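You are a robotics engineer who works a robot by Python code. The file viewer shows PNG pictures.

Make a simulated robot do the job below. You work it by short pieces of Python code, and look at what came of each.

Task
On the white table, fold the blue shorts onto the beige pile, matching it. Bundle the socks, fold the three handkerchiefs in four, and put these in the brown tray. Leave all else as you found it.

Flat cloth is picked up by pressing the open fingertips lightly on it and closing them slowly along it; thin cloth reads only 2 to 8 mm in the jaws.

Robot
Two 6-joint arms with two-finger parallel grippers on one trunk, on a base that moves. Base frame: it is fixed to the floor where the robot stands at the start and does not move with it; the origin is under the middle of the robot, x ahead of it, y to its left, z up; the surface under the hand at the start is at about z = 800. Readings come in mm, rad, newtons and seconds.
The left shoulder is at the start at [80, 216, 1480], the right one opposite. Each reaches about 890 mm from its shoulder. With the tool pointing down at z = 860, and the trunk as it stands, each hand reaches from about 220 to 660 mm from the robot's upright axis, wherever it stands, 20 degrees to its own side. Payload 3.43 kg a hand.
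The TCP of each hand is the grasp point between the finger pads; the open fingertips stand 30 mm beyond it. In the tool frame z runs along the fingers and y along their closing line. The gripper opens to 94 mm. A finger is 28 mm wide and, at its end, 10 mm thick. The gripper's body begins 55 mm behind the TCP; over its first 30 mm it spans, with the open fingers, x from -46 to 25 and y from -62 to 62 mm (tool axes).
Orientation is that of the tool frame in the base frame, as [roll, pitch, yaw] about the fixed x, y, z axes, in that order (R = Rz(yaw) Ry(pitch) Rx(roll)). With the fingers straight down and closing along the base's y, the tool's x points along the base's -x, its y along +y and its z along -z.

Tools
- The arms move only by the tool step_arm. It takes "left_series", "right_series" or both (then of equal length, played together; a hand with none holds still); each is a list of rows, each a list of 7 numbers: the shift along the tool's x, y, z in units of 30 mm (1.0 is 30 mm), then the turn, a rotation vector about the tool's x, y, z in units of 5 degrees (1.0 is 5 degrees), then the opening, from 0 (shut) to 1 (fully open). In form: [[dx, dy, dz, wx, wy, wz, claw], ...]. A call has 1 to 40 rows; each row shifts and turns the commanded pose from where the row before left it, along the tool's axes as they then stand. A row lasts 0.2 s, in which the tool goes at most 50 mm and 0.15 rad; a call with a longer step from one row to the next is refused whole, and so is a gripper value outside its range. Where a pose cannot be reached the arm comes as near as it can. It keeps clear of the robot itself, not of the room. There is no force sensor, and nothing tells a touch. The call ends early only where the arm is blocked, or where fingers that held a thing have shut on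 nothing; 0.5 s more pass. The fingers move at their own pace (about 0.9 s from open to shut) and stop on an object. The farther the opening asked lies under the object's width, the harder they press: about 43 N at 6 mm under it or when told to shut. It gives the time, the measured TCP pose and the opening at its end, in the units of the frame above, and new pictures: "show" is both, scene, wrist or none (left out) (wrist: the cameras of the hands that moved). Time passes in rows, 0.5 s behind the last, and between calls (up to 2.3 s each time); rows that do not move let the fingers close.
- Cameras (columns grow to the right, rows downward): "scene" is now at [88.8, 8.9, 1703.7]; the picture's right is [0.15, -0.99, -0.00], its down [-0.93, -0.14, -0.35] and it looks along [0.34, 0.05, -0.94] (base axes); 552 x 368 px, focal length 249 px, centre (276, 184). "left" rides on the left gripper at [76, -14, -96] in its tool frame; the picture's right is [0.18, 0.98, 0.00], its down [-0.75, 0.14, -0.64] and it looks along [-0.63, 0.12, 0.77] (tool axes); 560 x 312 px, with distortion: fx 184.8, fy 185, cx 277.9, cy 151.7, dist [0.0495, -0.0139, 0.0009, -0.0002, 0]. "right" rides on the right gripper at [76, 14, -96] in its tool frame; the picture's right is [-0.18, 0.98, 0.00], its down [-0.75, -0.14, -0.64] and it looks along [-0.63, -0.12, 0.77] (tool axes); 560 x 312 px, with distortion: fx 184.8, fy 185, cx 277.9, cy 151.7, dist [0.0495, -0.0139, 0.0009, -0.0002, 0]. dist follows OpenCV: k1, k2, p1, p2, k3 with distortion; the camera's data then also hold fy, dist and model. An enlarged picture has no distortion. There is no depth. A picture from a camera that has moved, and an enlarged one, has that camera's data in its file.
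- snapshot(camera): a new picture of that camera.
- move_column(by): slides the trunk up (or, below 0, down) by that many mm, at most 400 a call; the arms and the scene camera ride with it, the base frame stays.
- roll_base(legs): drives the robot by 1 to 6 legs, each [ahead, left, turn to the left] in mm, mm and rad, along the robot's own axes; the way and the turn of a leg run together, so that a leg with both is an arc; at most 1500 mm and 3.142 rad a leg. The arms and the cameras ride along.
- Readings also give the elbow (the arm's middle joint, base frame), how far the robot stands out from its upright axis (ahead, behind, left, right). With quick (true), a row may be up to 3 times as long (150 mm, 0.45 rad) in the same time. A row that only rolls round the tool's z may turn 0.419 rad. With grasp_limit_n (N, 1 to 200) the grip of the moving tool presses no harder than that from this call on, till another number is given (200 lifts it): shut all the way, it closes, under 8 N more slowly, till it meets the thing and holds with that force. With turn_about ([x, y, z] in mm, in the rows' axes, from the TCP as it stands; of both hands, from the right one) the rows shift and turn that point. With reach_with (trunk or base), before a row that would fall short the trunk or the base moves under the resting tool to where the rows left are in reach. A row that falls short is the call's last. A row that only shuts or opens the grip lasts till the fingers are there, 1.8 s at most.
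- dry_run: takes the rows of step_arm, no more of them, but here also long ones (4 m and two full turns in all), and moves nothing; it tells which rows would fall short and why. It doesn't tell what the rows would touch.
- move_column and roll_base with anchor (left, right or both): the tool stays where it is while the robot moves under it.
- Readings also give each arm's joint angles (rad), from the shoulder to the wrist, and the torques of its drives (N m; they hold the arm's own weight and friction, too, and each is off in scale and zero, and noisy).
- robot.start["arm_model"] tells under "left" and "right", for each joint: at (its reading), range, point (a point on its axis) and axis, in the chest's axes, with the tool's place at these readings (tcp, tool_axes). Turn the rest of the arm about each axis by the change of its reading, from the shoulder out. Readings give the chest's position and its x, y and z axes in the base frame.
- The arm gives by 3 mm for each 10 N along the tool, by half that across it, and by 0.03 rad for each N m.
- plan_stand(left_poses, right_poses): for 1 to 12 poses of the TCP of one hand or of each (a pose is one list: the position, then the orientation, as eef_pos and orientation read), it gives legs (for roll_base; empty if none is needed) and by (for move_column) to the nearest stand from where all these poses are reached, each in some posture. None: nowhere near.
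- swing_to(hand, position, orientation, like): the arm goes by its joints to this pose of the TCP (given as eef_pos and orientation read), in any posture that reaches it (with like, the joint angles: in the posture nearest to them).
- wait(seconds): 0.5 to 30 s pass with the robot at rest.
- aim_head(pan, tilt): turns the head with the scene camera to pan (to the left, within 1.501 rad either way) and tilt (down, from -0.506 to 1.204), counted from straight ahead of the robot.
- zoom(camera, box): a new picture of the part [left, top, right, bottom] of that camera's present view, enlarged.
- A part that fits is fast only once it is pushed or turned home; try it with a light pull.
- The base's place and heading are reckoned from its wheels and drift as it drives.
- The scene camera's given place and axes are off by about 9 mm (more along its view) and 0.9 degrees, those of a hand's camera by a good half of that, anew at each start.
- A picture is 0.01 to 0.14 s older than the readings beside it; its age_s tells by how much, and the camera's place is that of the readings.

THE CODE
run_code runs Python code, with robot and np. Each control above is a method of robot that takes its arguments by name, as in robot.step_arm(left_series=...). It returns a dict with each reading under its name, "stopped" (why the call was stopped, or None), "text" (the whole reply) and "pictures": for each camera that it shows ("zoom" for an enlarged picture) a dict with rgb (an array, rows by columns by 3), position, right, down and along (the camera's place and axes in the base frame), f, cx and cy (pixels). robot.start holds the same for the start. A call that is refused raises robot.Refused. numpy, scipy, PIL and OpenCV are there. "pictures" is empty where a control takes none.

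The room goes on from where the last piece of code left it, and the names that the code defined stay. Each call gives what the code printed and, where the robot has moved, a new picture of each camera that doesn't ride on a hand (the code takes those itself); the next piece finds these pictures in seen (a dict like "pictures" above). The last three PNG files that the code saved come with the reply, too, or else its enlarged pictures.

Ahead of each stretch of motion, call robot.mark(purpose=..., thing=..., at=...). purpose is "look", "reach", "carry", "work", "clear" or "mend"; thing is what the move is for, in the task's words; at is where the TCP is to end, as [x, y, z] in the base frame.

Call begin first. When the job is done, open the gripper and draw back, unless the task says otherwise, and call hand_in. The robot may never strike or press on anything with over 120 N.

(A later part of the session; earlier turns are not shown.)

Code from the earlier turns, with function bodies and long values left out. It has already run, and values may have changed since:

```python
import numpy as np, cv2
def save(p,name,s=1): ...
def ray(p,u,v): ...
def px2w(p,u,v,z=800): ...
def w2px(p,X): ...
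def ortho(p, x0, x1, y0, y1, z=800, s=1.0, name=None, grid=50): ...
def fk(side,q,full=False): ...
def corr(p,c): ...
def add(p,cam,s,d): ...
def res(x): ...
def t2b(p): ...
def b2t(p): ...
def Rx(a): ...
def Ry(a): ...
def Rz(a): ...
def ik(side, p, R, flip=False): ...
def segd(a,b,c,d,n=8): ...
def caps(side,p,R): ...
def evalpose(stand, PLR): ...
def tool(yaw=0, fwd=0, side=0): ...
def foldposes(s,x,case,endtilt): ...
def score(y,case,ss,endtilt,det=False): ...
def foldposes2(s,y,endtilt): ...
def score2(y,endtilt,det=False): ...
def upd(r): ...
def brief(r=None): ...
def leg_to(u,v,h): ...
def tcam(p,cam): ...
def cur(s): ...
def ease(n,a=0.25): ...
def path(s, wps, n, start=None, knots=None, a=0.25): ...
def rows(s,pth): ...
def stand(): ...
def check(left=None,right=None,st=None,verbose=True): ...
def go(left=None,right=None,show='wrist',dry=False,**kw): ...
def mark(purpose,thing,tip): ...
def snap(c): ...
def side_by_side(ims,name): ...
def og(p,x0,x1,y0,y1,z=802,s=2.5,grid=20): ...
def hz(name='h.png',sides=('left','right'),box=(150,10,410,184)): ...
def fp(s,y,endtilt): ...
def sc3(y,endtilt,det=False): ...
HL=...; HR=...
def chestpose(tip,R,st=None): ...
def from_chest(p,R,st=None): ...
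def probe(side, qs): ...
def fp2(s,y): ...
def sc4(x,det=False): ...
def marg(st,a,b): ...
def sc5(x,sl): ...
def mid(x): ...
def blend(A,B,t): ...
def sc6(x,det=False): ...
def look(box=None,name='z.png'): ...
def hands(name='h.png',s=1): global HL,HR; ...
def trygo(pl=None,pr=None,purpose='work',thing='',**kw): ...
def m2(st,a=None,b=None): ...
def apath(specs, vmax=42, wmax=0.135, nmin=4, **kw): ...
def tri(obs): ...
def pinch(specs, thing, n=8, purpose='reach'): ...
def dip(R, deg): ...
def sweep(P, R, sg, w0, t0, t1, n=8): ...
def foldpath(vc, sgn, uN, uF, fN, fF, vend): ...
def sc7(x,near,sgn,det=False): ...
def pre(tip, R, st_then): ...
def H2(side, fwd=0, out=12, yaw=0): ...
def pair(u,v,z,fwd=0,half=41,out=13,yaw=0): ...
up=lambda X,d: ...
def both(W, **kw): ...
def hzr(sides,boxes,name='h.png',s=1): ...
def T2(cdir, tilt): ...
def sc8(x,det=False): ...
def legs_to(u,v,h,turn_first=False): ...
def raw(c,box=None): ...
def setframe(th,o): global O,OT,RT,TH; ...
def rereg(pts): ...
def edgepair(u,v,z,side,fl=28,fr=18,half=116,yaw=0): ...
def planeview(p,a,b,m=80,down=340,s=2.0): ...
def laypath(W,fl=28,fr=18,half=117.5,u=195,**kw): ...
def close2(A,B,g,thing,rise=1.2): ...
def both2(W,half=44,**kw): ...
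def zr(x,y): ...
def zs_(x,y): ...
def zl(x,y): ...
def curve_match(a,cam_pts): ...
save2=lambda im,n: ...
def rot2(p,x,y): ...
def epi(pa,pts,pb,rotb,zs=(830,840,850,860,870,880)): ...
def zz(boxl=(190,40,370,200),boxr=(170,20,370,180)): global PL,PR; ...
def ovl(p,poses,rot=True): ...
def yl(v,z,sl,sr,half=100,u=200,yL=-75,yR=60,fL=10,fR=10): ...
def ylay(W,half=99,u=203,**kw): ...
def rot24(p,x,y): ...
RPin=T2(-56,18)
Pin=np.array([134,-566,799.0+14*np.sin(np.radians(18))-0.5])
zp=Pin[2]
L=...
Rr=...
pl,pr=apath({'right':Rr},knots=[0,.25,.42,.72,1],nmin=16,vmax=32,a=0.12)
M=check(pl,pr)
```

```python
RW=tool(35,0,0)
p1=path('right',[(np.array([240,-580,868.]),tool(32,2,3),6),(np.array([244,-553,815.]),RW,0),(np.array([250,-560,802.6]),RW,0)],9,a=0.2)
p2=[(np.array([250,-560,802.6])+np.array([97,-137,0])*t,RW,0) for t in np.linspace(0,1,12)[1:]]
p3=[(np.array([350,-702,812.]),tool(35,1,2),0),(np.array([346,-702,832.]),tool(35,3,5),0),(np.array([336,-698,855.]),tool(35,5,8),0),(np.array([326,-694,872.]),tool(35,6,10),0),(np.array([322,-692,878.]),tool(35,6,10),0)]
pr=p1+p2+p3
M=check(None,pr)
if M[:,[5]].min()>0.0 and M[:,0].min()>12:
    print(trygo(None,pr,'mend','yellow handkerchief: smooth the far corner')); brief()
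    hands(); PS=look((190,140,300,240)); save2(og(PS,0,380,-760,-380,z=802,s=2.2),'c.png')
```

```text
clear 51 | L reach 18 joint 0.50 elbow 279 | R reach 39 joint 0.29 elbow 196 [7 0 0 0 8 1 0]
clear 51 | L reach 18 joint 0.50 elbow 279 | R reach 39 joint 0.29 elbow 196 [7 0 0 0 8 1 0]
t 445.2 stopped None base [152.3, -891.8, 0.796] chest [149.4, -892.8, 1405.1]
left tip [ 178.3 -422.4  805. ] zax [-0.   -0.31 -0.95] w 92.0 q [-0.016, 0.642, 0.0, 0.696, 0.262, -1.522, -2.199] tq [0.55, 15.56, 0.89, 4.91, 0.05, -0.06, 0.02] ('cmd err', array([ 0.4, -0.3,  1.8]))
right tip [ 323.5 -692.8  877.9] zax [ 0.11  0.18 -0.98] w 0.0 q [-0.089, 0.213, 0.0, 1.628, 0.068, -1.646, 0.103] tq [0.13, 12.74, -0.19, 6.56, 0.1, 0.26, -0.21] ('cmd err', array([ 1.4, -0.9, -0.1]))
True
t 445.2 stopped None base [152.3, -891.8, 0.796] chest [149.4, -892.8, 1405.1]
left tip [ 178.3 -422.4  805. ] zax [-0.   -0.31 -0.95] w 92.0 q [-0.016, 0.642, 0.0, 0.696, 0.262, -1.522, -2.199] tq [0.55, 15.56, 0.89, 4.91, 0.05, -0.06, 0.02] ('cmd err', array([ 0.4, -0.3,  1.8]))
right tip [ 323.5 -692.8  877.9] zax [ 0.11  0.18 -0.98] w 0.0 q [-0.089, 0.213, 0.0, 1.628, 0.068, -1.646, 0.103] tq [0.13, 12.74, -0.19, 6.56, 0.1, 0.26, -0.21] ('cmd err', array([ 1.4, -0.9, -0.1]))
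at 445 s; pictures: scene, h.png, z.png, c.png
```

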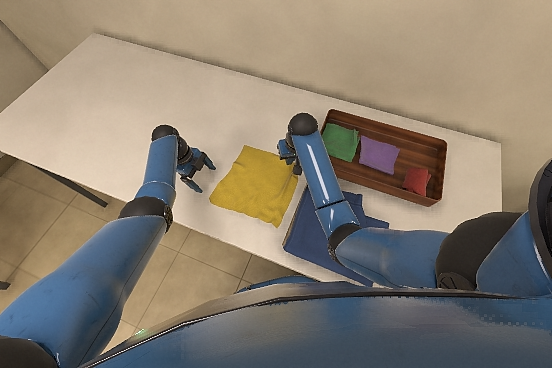

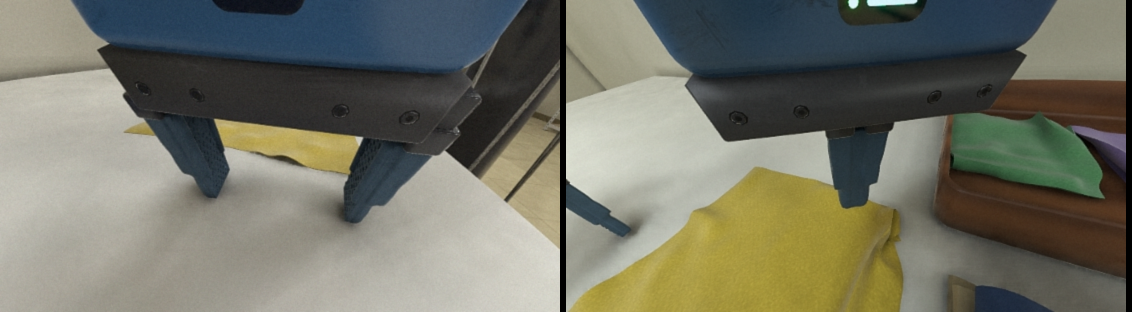

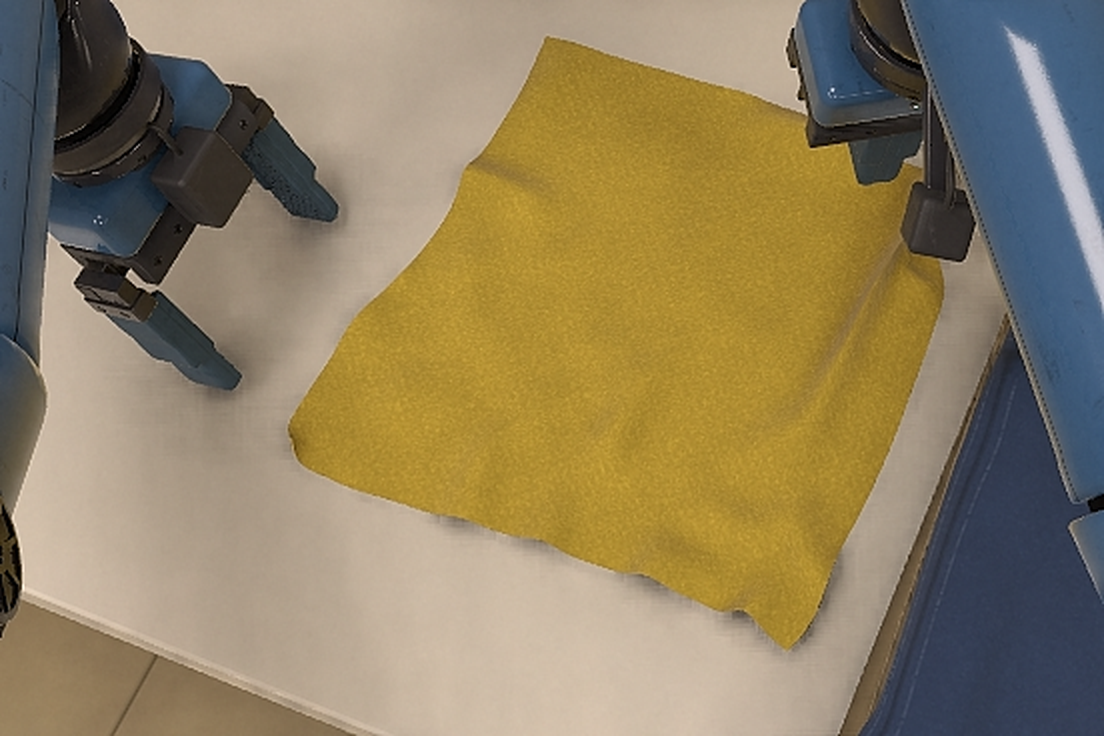

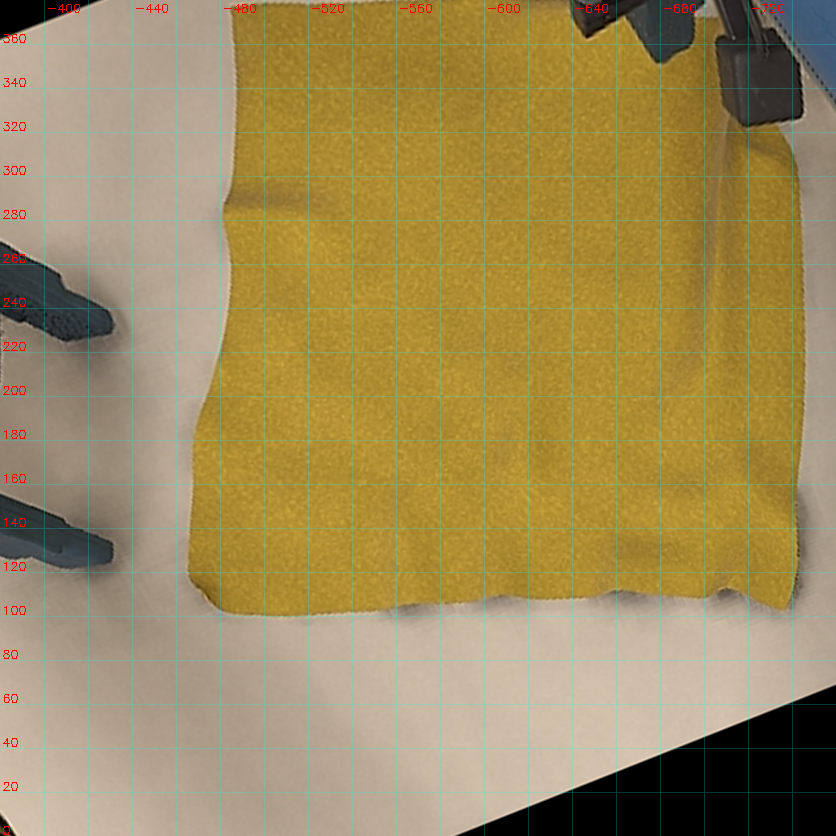

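```python
PR=tcam(raw('right',(170,45,290,125)),'right'); save2(cv2.resize(np.ascontiguousarray(PR['rgb'][::-1,::-1]),None,fx=2,fy=2,interpolation=cv2.INTER_CUBIC),'b.png')
side_by_side([og(PS,60,420,-800,-440,z=802,s=2.2),og(HR,60,420,-800,-440,z=802,s=2.2)],'c.png'); print(PR['position'])
```

```text
[ 240.3349883  -743.69201905  988.48873662]
at 445 s; pictures: b.png, c.png
```

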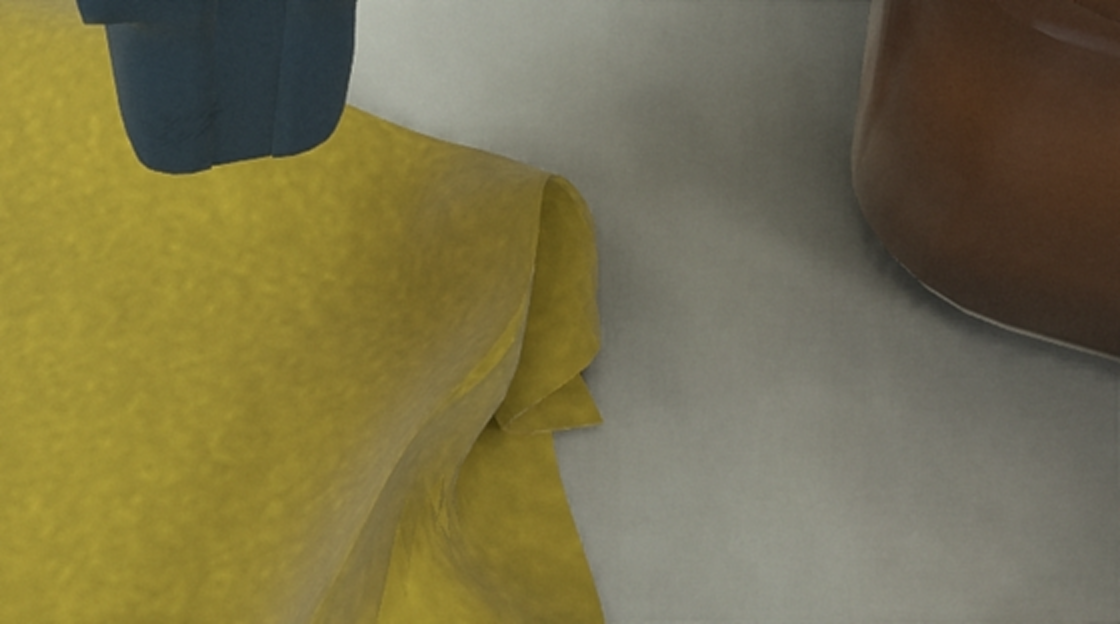

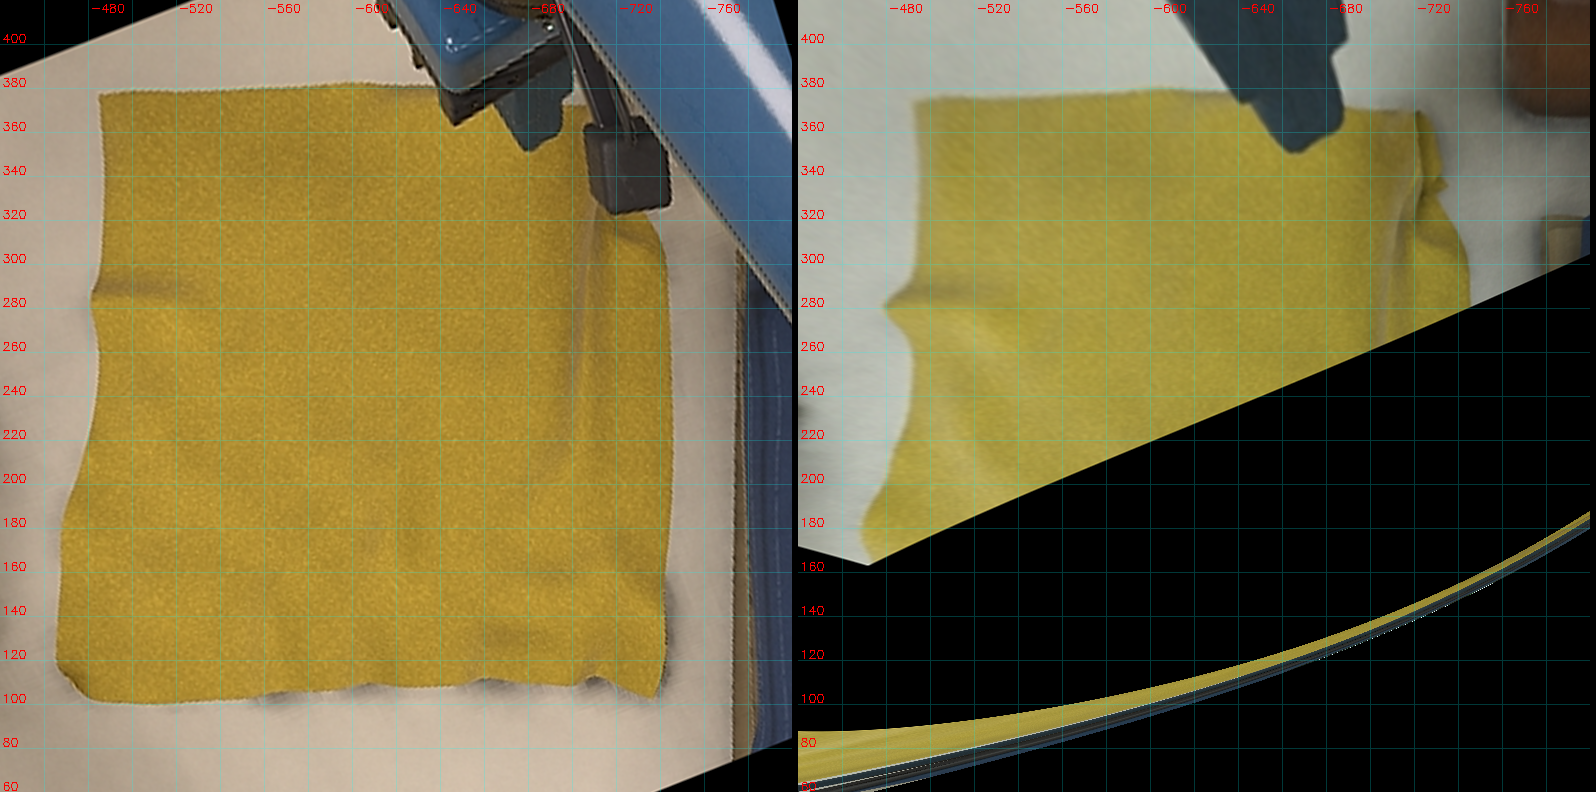

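```python
RL=T2(-90,10); zq=799+14*np.sin(np.radians(10))-0.3
p1=path('left',[(np.array([186,-436,826.]),T2(-90,17),92),(np.array([226,-515,832.]),T2(-90,12),92),(np.array([238,-540,814.]),RL,92),(np.array([239,-541,zq]),RL,92)],10,a=0.2)
p2=[(np.array([239,-541,zq])+np.array([-50,62,0])*t,RL,92) for t in ease(7,0.3)]
pl=p1+p2; n=len(pl)
pr=path('right',[(np.array([296,-690,884.]),tool(60,8,14),20)],n)
M=check(pl,pr)
if M[:,[2,5]].min()>0.0 and M[:,0].min()>12:
    print(trygo(pl,pr,'mend','yellow handkerchief: slide it clear of the tray')); brief()
    hands(); PS=look((200,140,300,240)); save2(og(PS,20,400,-780,-380,z=802,s=2.2),'c.png')
```

```text
clear 91 | L reach 23 joint 0.39 elbow 242 | R reach 162 joint 0.36 elbow 190 [ 8  0  3 16  0  0 16]
clear 91 | L reach 23 joint 0.39 elbow 242 | R reach 162 joint 0.36 elbow 190 [ 8  0  3 16  0  0 16]
t 449.1 stopped None base [152.3, -891.7, 0.796] chest [149.6, -893.1, 1405.1]
left tip [ 190.3 -479.9  804. ] zax [ 0.   -0.17 -0.99] w 92.0 q [-0.175, 0.48, 0.0, 1.002, 0.155, -1.552, -2.009] tq [1.54, 12.94, 1.22, 4.75, -0.22, 0.06, -0.01] ('cmd err', array([ 1.3, -1. ,  2.9]))
right tip [ 297.5 -691.1  884.2] zax [ 0.14  0.24 -0.96] w 20.1 q [-0.119, 0.119, 0.0, 1.758, 0.086, -1.606, -0.29] tq [-0.26, 10.52, -0.26, 6.84, 0.15, 0.32, -0.13] ('cmd err', array([ 1.4, -1.1,  0.2]))
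True
t 449.1 stopped None base [152.3, -891.7, 0.796] chest [149.6, -893.1, 1405.1]
left tip [ 190.3 -479.9  804. ] zax [ 0.   -0.17 -0.99] w 92.0 q [-0.175, 0.48, 0.0, 1.002, 0.155, -1.552, -2.009] tq [1.54, 12.94, 1.22, 4.75, -0.22, 0.06, -0.01] ('cmd err', array([ 1.3, -1. ,  2.9]))
right tip [ 297.5 -691.1  884.2] zax [ 0.14  0.24 -0.96] w 20.1 q [-0.119, 0.119, 0.0, 1.758, 0.086, -1.606, -0.29] tq [-0.26, 10.52, -0.26, 6.84, 0.15, 0.32, -0.13] ('cmd err', array([ 1.4, -1.1,  0.2]))
at 449 s; pictures: scene, h.png, z.png, c.png
```

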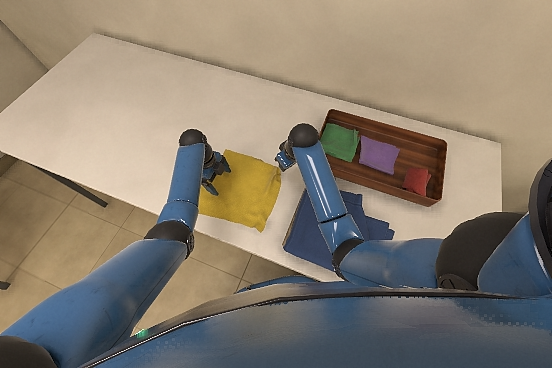

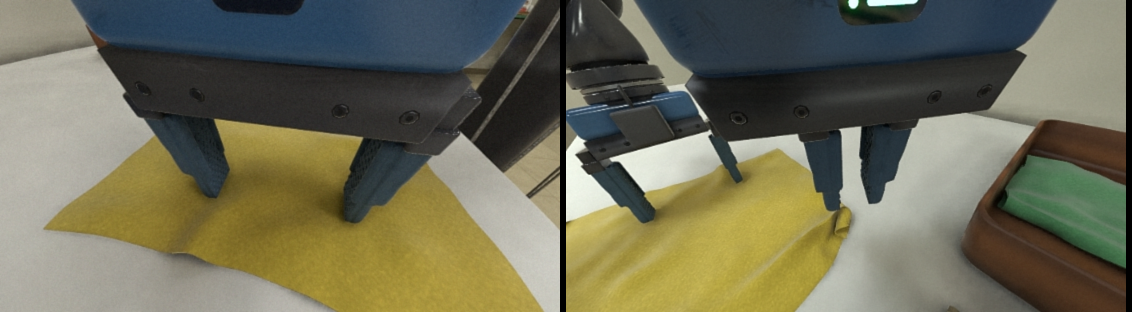

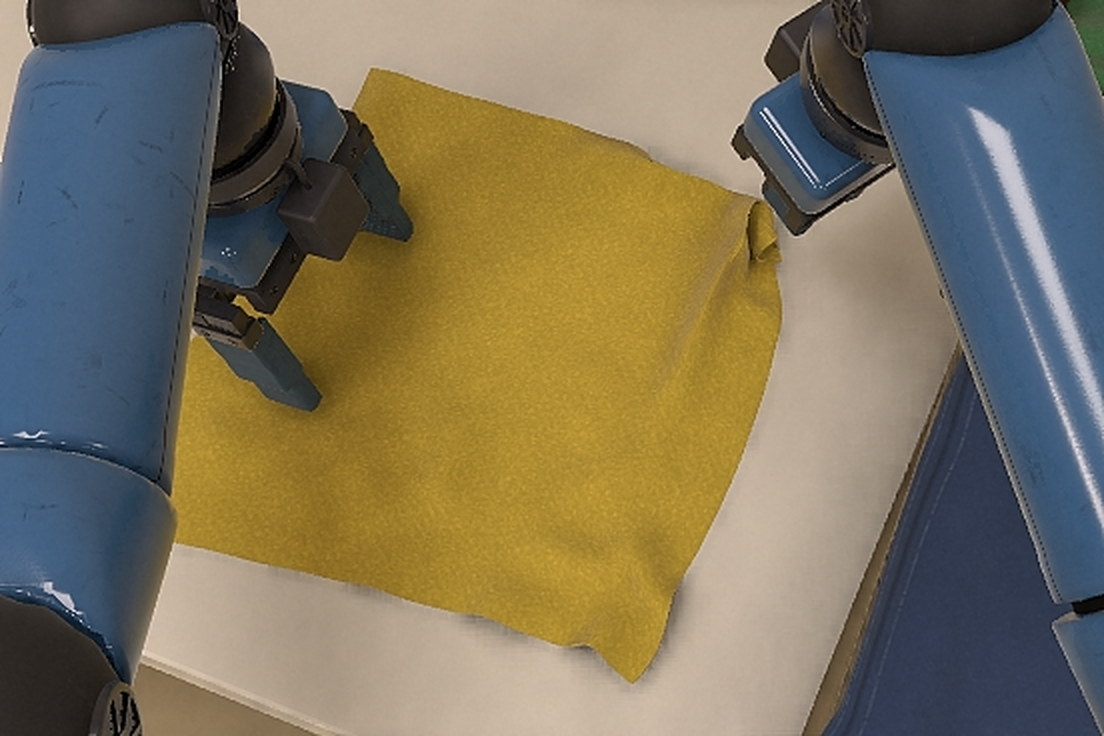

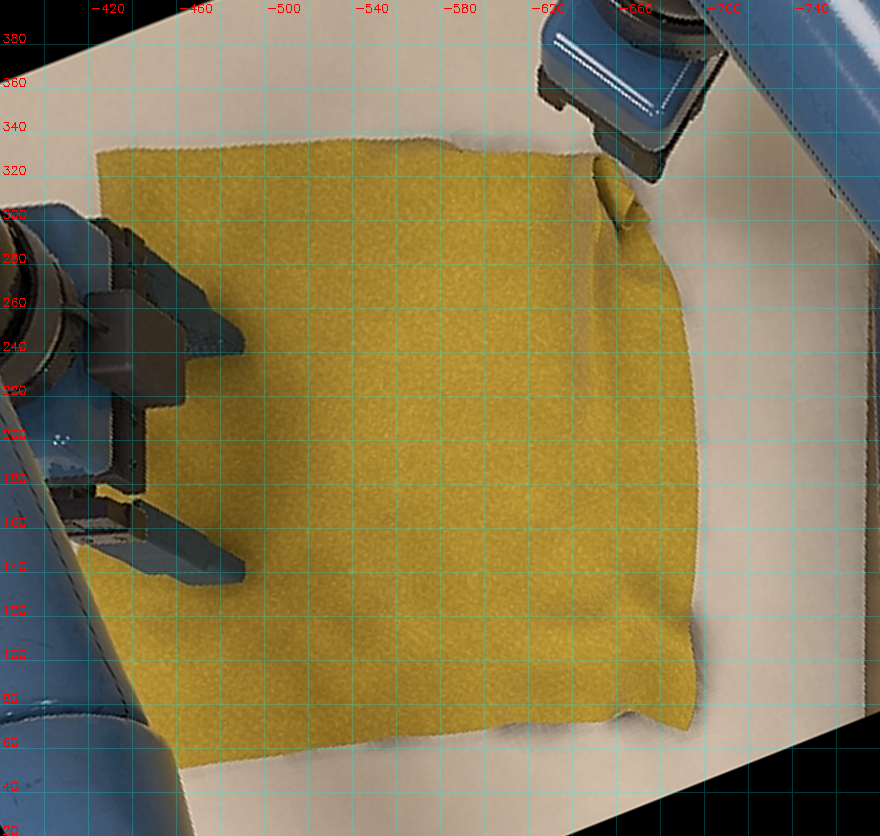

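```python
PRa=PR
PR=tcam(raw('right',(250,60,325,112)),'right'); save2(cv2.resize(np.ascontiguousarray(PR['rgb'][::-1,::-1]),None,fx=2,fy=2,interpolation=cv2.INTER_CUBIC),'b.png')
PS=look((262,160,298,184))
save2(og(PR,260,350,-720,-620,z=803,s=8,grid=10),'c.png'); print(PR['position'],PS['position'])
```

```text
[ 229.47378138 -775.07475497  984.23379837] [-128.40043939 -833.26086676 1627.23180114]
at 449 s; pictures: b.png, z.png, c.png
```

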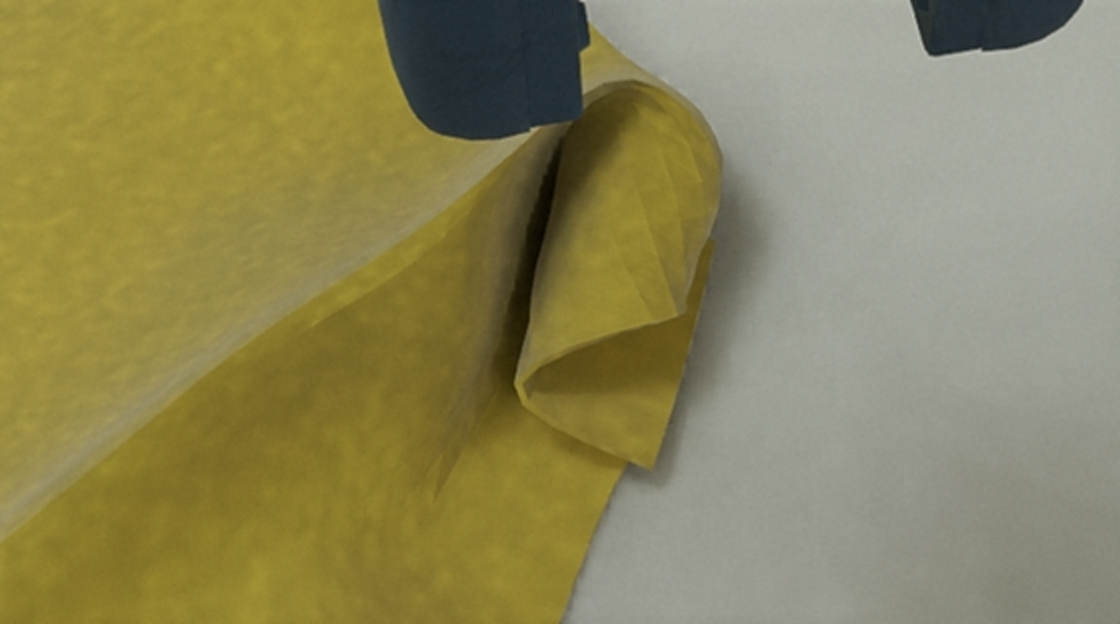

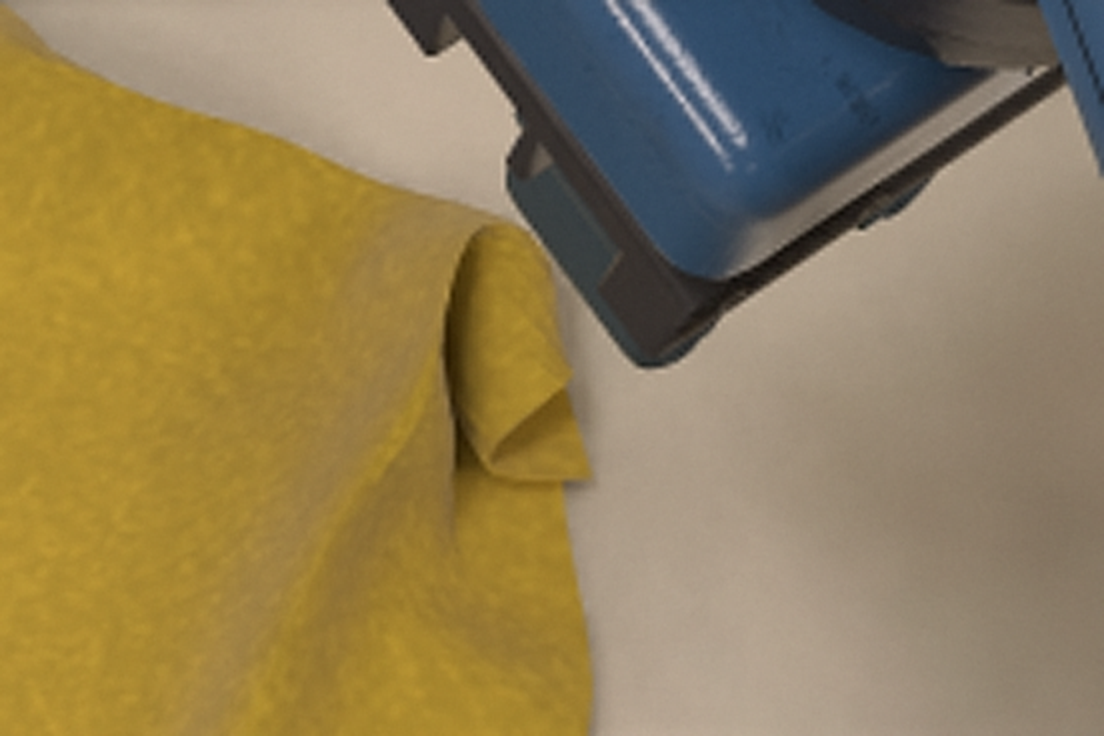

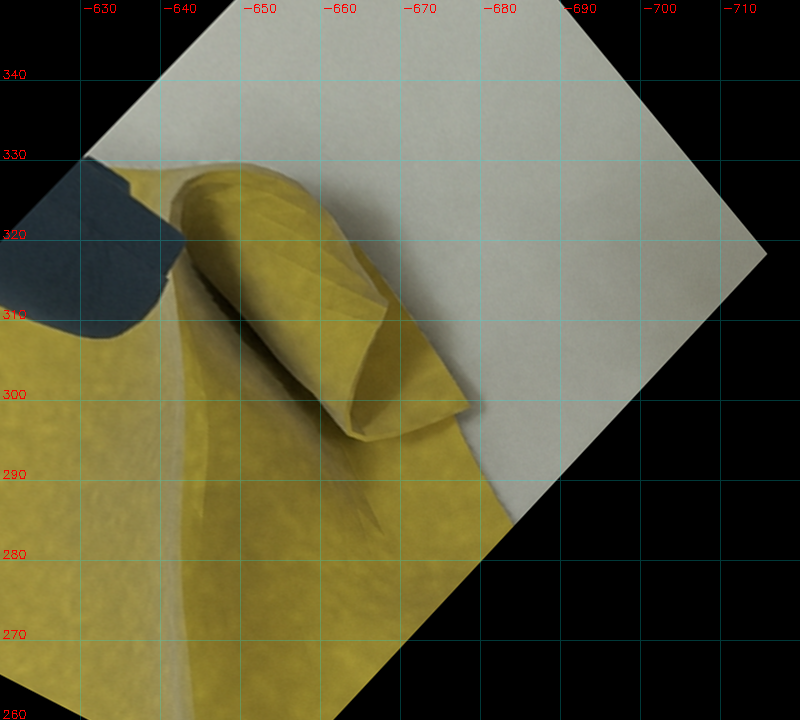

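```python
RF=tool(90,3,0); yF=-RF[:,1] if RF[0,1]<0 else RF[:,1]; N0=np.array([266,-675,800.0])  # inner face of the near finger
ctr=lambda g:N0+yF*g/2
p1=path('right',[(ctr(13)+[2,-3,32],RF,13),(ctr(13),RF,13)],8,a=0.25)
gs=[13,20,28,36,44,52,60,68,76,76]
p2=[(ctr(gs[max(i-1,0)]*.5+g*.5),RF,g) for i,g in enumerate(gs)]
p3=[(ctr(76)+[0,0,8],RF,76),(ctr(76)+[0,-1,26],tool(86,3,2),74),(ctr(76)+[0,-1,48],tool(80,4,4),70),(ctr(76)+[0,0,62],tool(76,4,5),66)]
pr=p1+p2+p3
M=check(None,pr)
if M[:,[5]].min()>0.0 and M[:,0].min()>12:
    print(trygo(None,pr,'mend','yellow handkerchief: flick the tucked tip out')); brief()
    hands(); PS=look((200,140,300,240)); side_by_side([og(PS,20,400,-780,-380,z=802,s=2),og(HR,20,400,-780,-380,z=802,s=2)],'c.png')
```

```text
clear 130 | L reach 49 joint 0.46 elbow 242 | R reach 91 joint 0.32 elbow 191 [ 7  0  0  0 17  3  0]
clear 130 | L reach 49 joint 0.46 elbow 242 | R reach 91 joint 0.32 elbow 191 [ 7  0  0  0 17  3  0]
t 454.0 stopped None base [152.3, -891.8, 0.796] chest [149.4, -893.0, 1405.1]
left tip [ 190.1 -479.3  804. ] zax [ 0.   -0.17 -0.99] w 92.0 q [-0.175, 0.48, 0.0, 1.0, 0.155, -1.552, -2.009] tq [0.61, 13.39, 0.88, 5.51, -0.1, 0.17, 0.04] ('cmd err', array([ 1. , -0.4,  2.9]))
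right tip [ 304.9 -676.3  864.3] zax [ 0.07  0.09 -0.99] w 65.6 q [-0.169, 0.257, 0.0, 1.536, 0.01, -1.679, -0.548] tq [0.04, 13.58, -0.21, 6.31, 0.02, 0.24, -0.24] ('cmd err', array([ 0.9, -1.2,  0.3]))
True
t 454.0 stopped None base [152.3, -891.8, 0.796] chest [149.4, -893.0, 1405.1]
left tip [ 190.1 -479.3  804. ] zax [ 0.   -0.17 -0.99] w 92.0 q [-0.175, 0.48, 0.0, 1.0, 0.155, -1.552, -2.009] tq [0.61, 13.39, 0.88, 5.51, -0.1, 0.17, 0.04] ('cmd err', array([ 1. , -0.4,  2.9]))
right tip [ 304.9 -676.3  864.3] zax [ 0.07  0.09 -0.99] w 65.6 q [-0.169, 0.257, 0.0, 1.536, 0.01, -1.679, -0.548] tq [0.04, 13.58, -0.21, 6.31, 0.02, 0.24, -0.24] ('cmd err', array([ 0.9, -1.2,  0.3]))
at 454 s; pictures: scene, h.png, z.png, c.png
```

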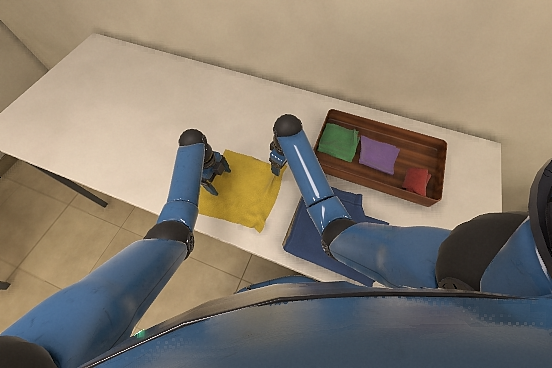

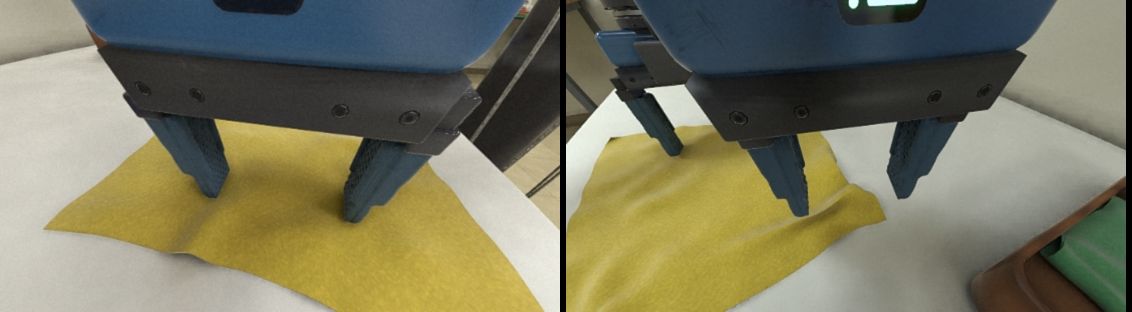

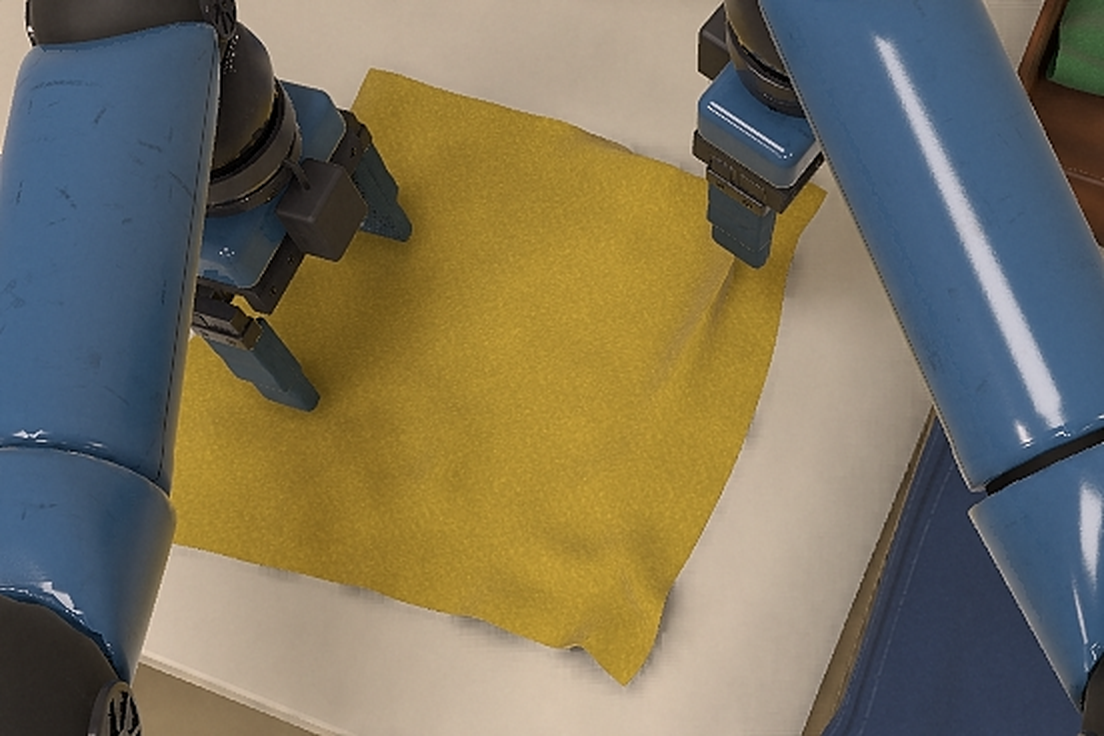

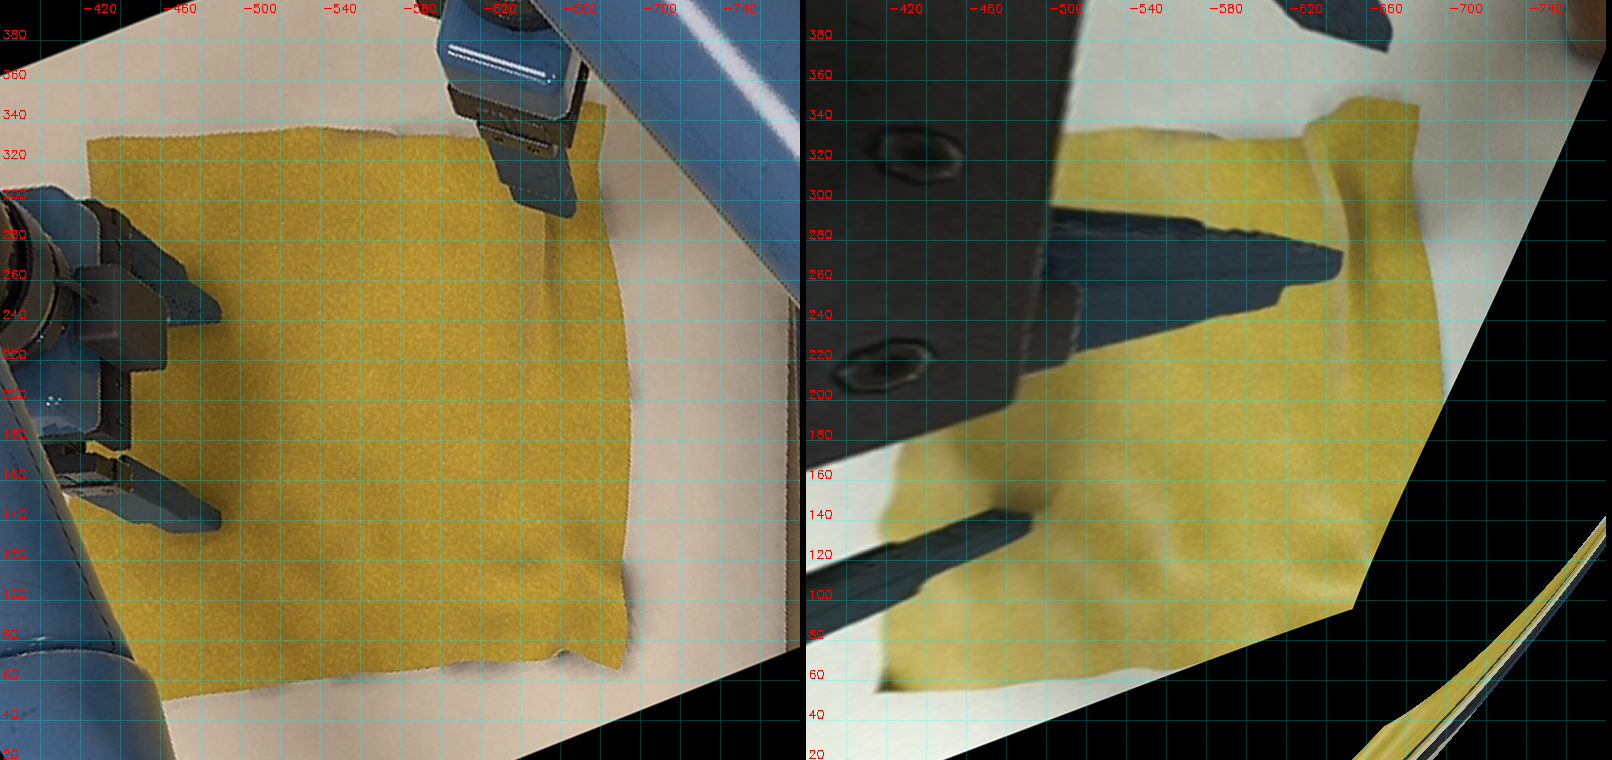

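```python
A=(np.array([92,-556,800.6]),tool(-1,6)); B=(np.array([306,-561,799.2]),tool(-1,0))
L=[(np.array([186,-482,826.]),T2(-86,10),90),(np.array([135,-520,862.]),tool(-42,8,-4),72),(*up(A,[-3,0,62]),56)]
Rr=[(np.array([305,-662,868.]),tool(68,4,5),64),(np.array([305,-610,870.]),tool(34,2,2),60),(*up(B,[0,0,62]),56)]
pl,pr=apath({'left':L,'right':Rr},knots=[0,.17,.58,1],vmax=26,a=0.15)
M=check(pl,pr)
print(m2(stand(),A,B)); print(m2(stand(),(np.array([84,-412,946.]),tool(0,16,10)),(np.array([299,-412,946.]),tool(0,8,10))))
if M[:,[2,5]].min()>0.0 and M[:,0].min()>12:
    print(trygo(pl,pr,'reach','yellow handkerchief: middle line')); brief()
    hands(); PS=look((190,135,300,240)); side_by_side([og(PS,20,400,-740,-380,z=802,s=1.6),og(HL,20,400,-740,-380,z=802,s=1.6),og(HR,20,400,-740,-380,z=802,s=1.6)],'c.png')
```

```text
clear 72 | L reach 51 joint 0.25 elbow 183 | R reach 44 joint 0.33 elbow 205 [13  0 16 16 16  5  0]
cl 81 l reach 168 joint 0.45 elb 183 q[-0.33  0.    1.66  0.03 -1.56 -0.3 ] | r reach 12 joint 0.55 elb 295 q[-0.32  0.71  0.59 -0.   -1.3   0.94]
cl 80 l reach 254 joint 0.26 elb 187 q[-0.    0.07  2.    0.02 -1.75 -0.62] | r reach 12 joint 0.50 elb 362 q[-0.47  0.94  0.6  -0.04 -1.32  1.1 ]
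clear 72 | L reach 51 joint 0.25 elbow 183 | R reach 44 joint 0.33 elbow 205 [13  0 16 16 16  5  0]
t 457.7 stopped None base [152.3, -891.8, 0.796] chest [149.5, -892.5, 1405.0]
left tip [  88.7 -556.6  863. ] zax [ 0.1  -0.   -0.99] w 57.0 q [-0.326, 0.007, 0.0, 1.85, 0.03, -1.758, -0.288] tq [0.24, 8.42, 1.0, 5.87, 0.02, 0.09, 0.0] ('cmd err', array([-0.3, -0.6,  0.4]))
right tip [ 307.4 -561.7  860.9] zax [ 0. -0. -1.] w 56.8 q [-0.318, 0.625, 0.0, 0.946, -0.003, -1.569, 0.941] tq [-0.31, 18.08, -0.31, 7.0, -0.01, -0.05, -0.22] ('cmd err', array([ 1.3, -0.6, -0.3]))
True
t 457.7 stopped None base [152.3, -891.8, 0.796] chest [149.5, -892.5, 1405.0]
left tip [  88.7 -556.6  863. ] zax [ 0.1  -0.   -0.99] w 57.0 q [-0.326, 0.007, 0.0, 1.85, 0.03, -1.758, -0.288] tq [0.24, 8.42, 1.0, 5.87, 0.02, 0.09, 0.0] ('cmd err', array([-0.3, -0.6,  0.4]))
right tip [ 307.4 -561.7  860.9] zax [ 0. -0. -1.] w 56.8 q [-0.318, 0.625, 0.0, 0.946, -0.003, -1.569, 0.941] tq [-0.31, 18.08, -0.31, 7.0, -0.01, -0.05, -0.22] ('cmd err', array([ 1.3, -0.6, -0.3]))
at 458 s; pictures: scene, h.png, z.png, c.png
```

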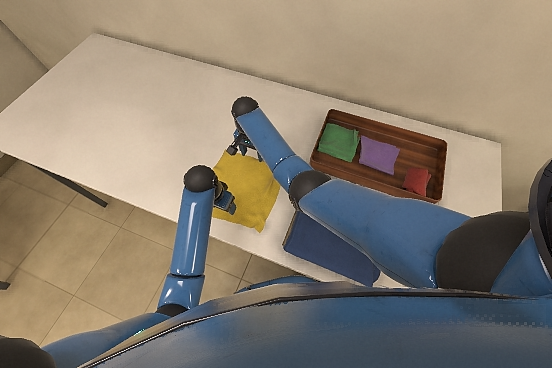

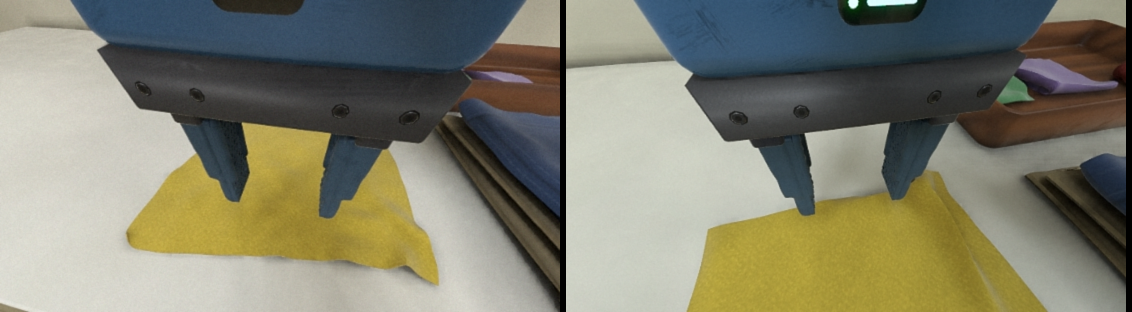

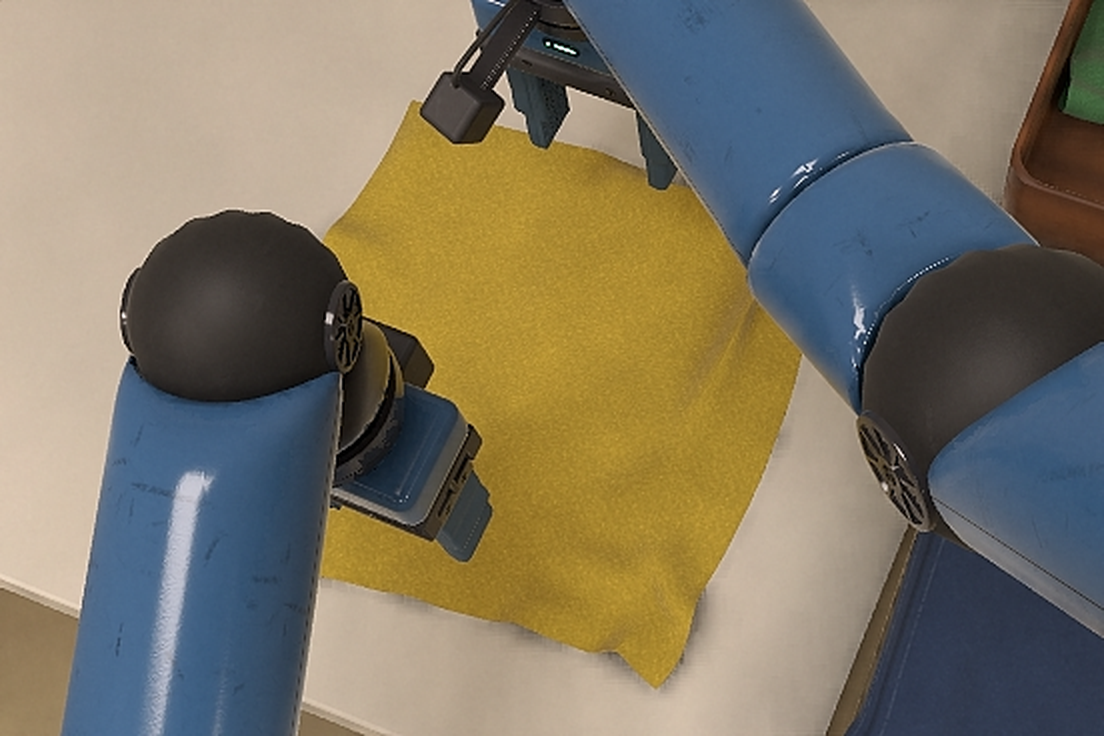

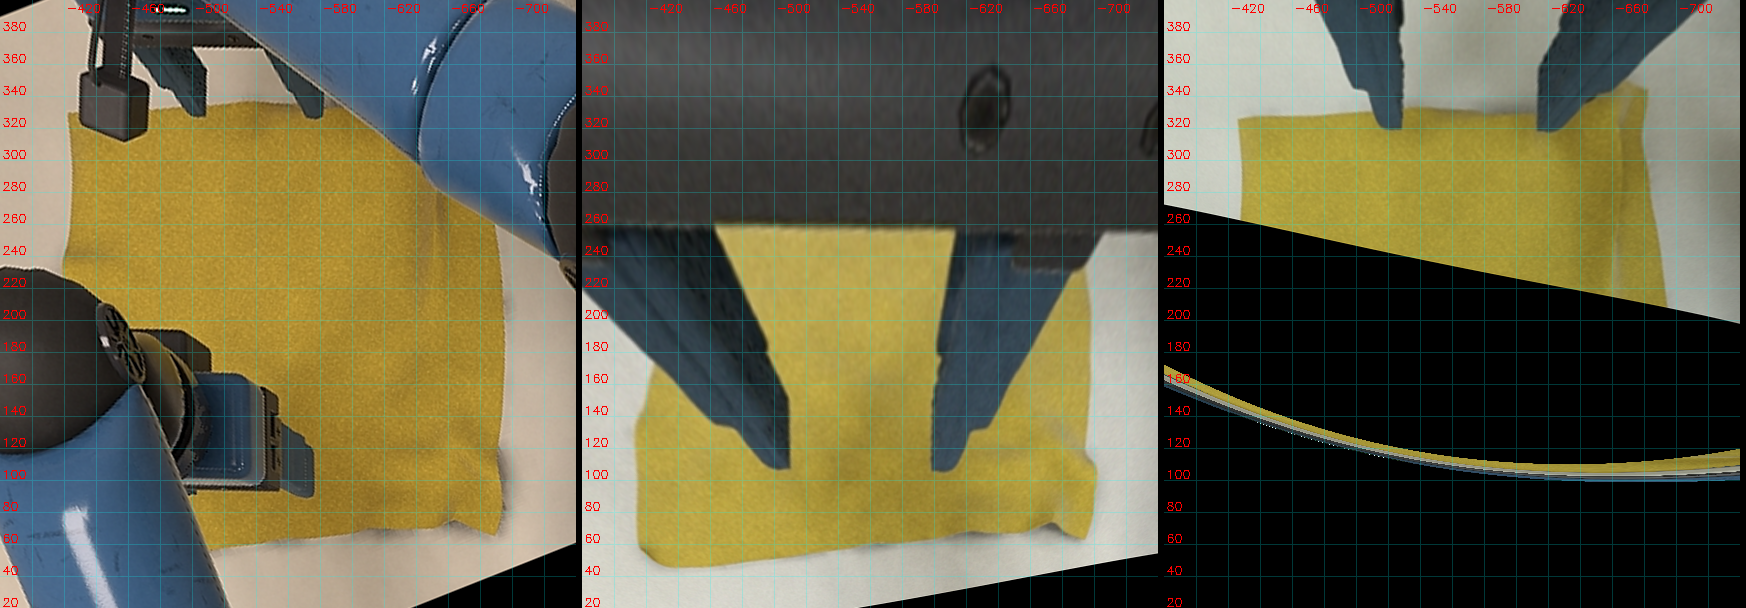

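```python
A=(np.array([87,-556,800.6]),tool(-1,6)); B=(np.array([302,-562.5,799.2]),tool(-1,0))
pl,pr=apath({'left':[(*up(A,[0,0,8]),56),(*A,56)],'right':[(*up(B,[0,0,8]),56),(*B,56)]},vmax=20,nmin=6,knots=[0,.75,1])
ts=np.r_[np.arange(1,7)/6,1]
pl+= [(A[0]+[0,0,1.2*t],A[1],56*(1-t)) for t in ts]; pr+=[(B[0]+[0,0,1.2*t],B[1],56*(1-t)) for t in ts]
print(trygo(pl,pr,'reach','yellow handkerchief: pinch the middle line')); brief(); hands()
```

```text
clear 82 | L reach 172 joint 0.28 elbow 182 | R reach 15 joint 0.47 elbow 274 [4 5 0 3 5 0 0]
t 472.1 stopped None base [152.3, -891.8, 0.796] chest [149.1, -893.0, 1405.1]
left tip [  86.8 -556.9  803.3] zax [ 0.1   0.   -0.99] w 2.2 q [-0.328, -0.012, 0.0, 1.682, 0.028, -1.569, -0.297] tq [0.31, 7.0, 0.73, 5.1, 0.03, 0.08, 0.03] ('cmd err', array([-0.2, -0.9,  1.5]))
right tip [ 303.8 -563.   801.9] zax [ 0.01  0.   -1.  ] w 2.2 q [-0.321, 0.674, 0.0, 0.667, -0.002, -1.335, 0.946] tq [-0.15, 16.9, -0.3, 5.08, 0.1, -0.01, -0.16] ('cmd err', array([ 1.6, -0.6,  1.5]))
True
t 472.1 stopped None base [152.3, -891.8, 0.796] chest [149.1, -893.0, 1405.1]
left tip [  86.8 -556.9  803.3] zax [ 0.1   0.   -0.99] w 2.2 q [-0.328, -0.012, 0.0, 1.682, 0.028, -1.569, -0.297] tq [0.31, 7.0, 0.73, 5.1, 0.03, 0.08, 0.03] ('cmd err', array([-0.2, -0.9,  1.5]))
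right tip [ 303.8 -563.   801.9] zax [ 0.01  0.   -1.  ] w 2.2 q [-0.321, 0.674, 0.0, 0.667, -0.002, -1.335, 0.946] tq [-0.15, 16.9, -0.3, 5.08, 0.1, -0.01, -0.16] ('cmd err', array([ 1.6, -0.6,  1.5]))
at 472 s; pictures: scene, h.png
```

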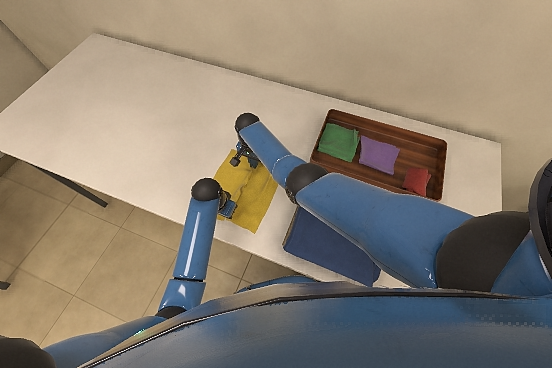

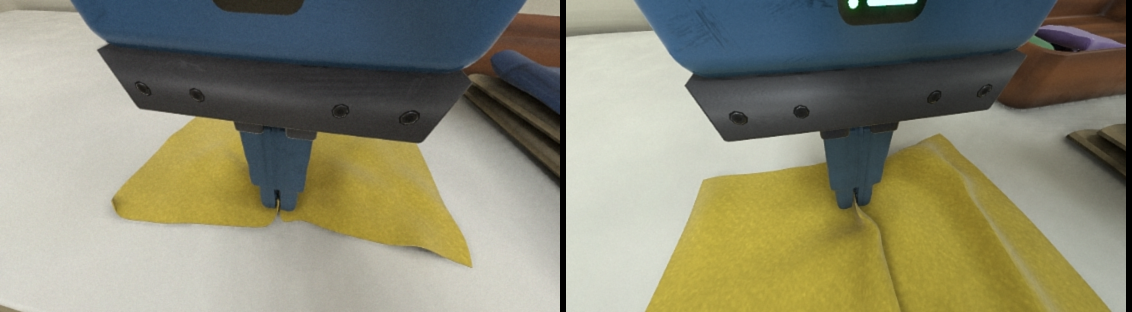

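```python
def f1(W,uL=82,uR=297,**kw):
    L=[];Rr=[]
    for v,z,sd,f,g in W:
        L.append((np.array([uL,v,z],float),tool(0,f,sd),g)); Rr.append((np.array([uR,v,z],float),tool(0,min(f,8)*0.6,sd),g))
    return apath({'left':L,'right':Rr},**kw)
pl,pr=f1([(-550,877,2,10,0),(-498,945,6,15,0),(-418,948,10,16,0)],vmax=24,a=0.25)
print([round(np.linalg.norm(x[0]-y[0])) for x,y in zip(pl,pr)])
print(trygo(pl,pr,'work','yellow handkerchief: first fold')); brief(); hands(); PS=look((170,120,300,240))
```

```text
[215, 215, 215, 215, 215, 215, 215, 215, 215, 215, 215, 215, 215, 215, 215, 215]
clear 78 | L reach 176 joint 0.18 elbow 182 | R reach 13 joint 0.34 elbow 260 [ 5  0  8  5 15  8  5]
t 475.7 stopped None base [152.3, -891.7, 0.796] chest [149.5, -892.2, 1405.1]
left tip [  82.1 -418.7  948.2] zax [ 0.28  0.17 -0.95] w 2.2 q [-0.019, 0.058, 0.0, 2.032, 0.01, -1.758, -0.609] tq [-0.39, 8.57, 0.69, 6.48, -0.06, 0.51, 0.1] ('cmd err', array([ 0. , -0.9,  0.2]))
right tip [ 298.2 -418.7  947.4] zax [ 0.09  0.17 -0.98] w 2.0 q [-0.454, 0.927, 0.0, 0.637, 0.009, -1.37, 1.065] tq [-0.24, 22.3, -0.46, 6.97, 0.06, 0.27, -0.17] ('cmd err', array([ 1.1, -0.7, -0.6]))
True
t 475.7 stopped None base [152.3, -891.7, 0.796] chest [149.5, -892.2, 1405.1]
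left tip [  82.1 -418.7  948.2] zax [ 0.28  0.17 -0.95] w 2.2 q [-0.019, 0.058, 0.0, 2.032, 0.01, -1.758, -0.609] tq [-0.39, 8.57, 0.69, 6.48, -0.06, 0.51, 0.1] ('cmd err', array([ 0. , -0.9,  0.2]))
right tip [ 298.2 -418.7  947.4] zax [ 0.09  0.17 -0.98] w 2.0 q [-0.454, 0.927, 0.0, 0.637, 0.009, -1.37, 1.065] tq [-0.24, 22.3, -0.46, 6.97, 0.06, 0.27, -0.17] ('cmd err', array([ 1.1, -0.7, -0.6]))
at 477 s; pictures: scene, h.png, z.png
```

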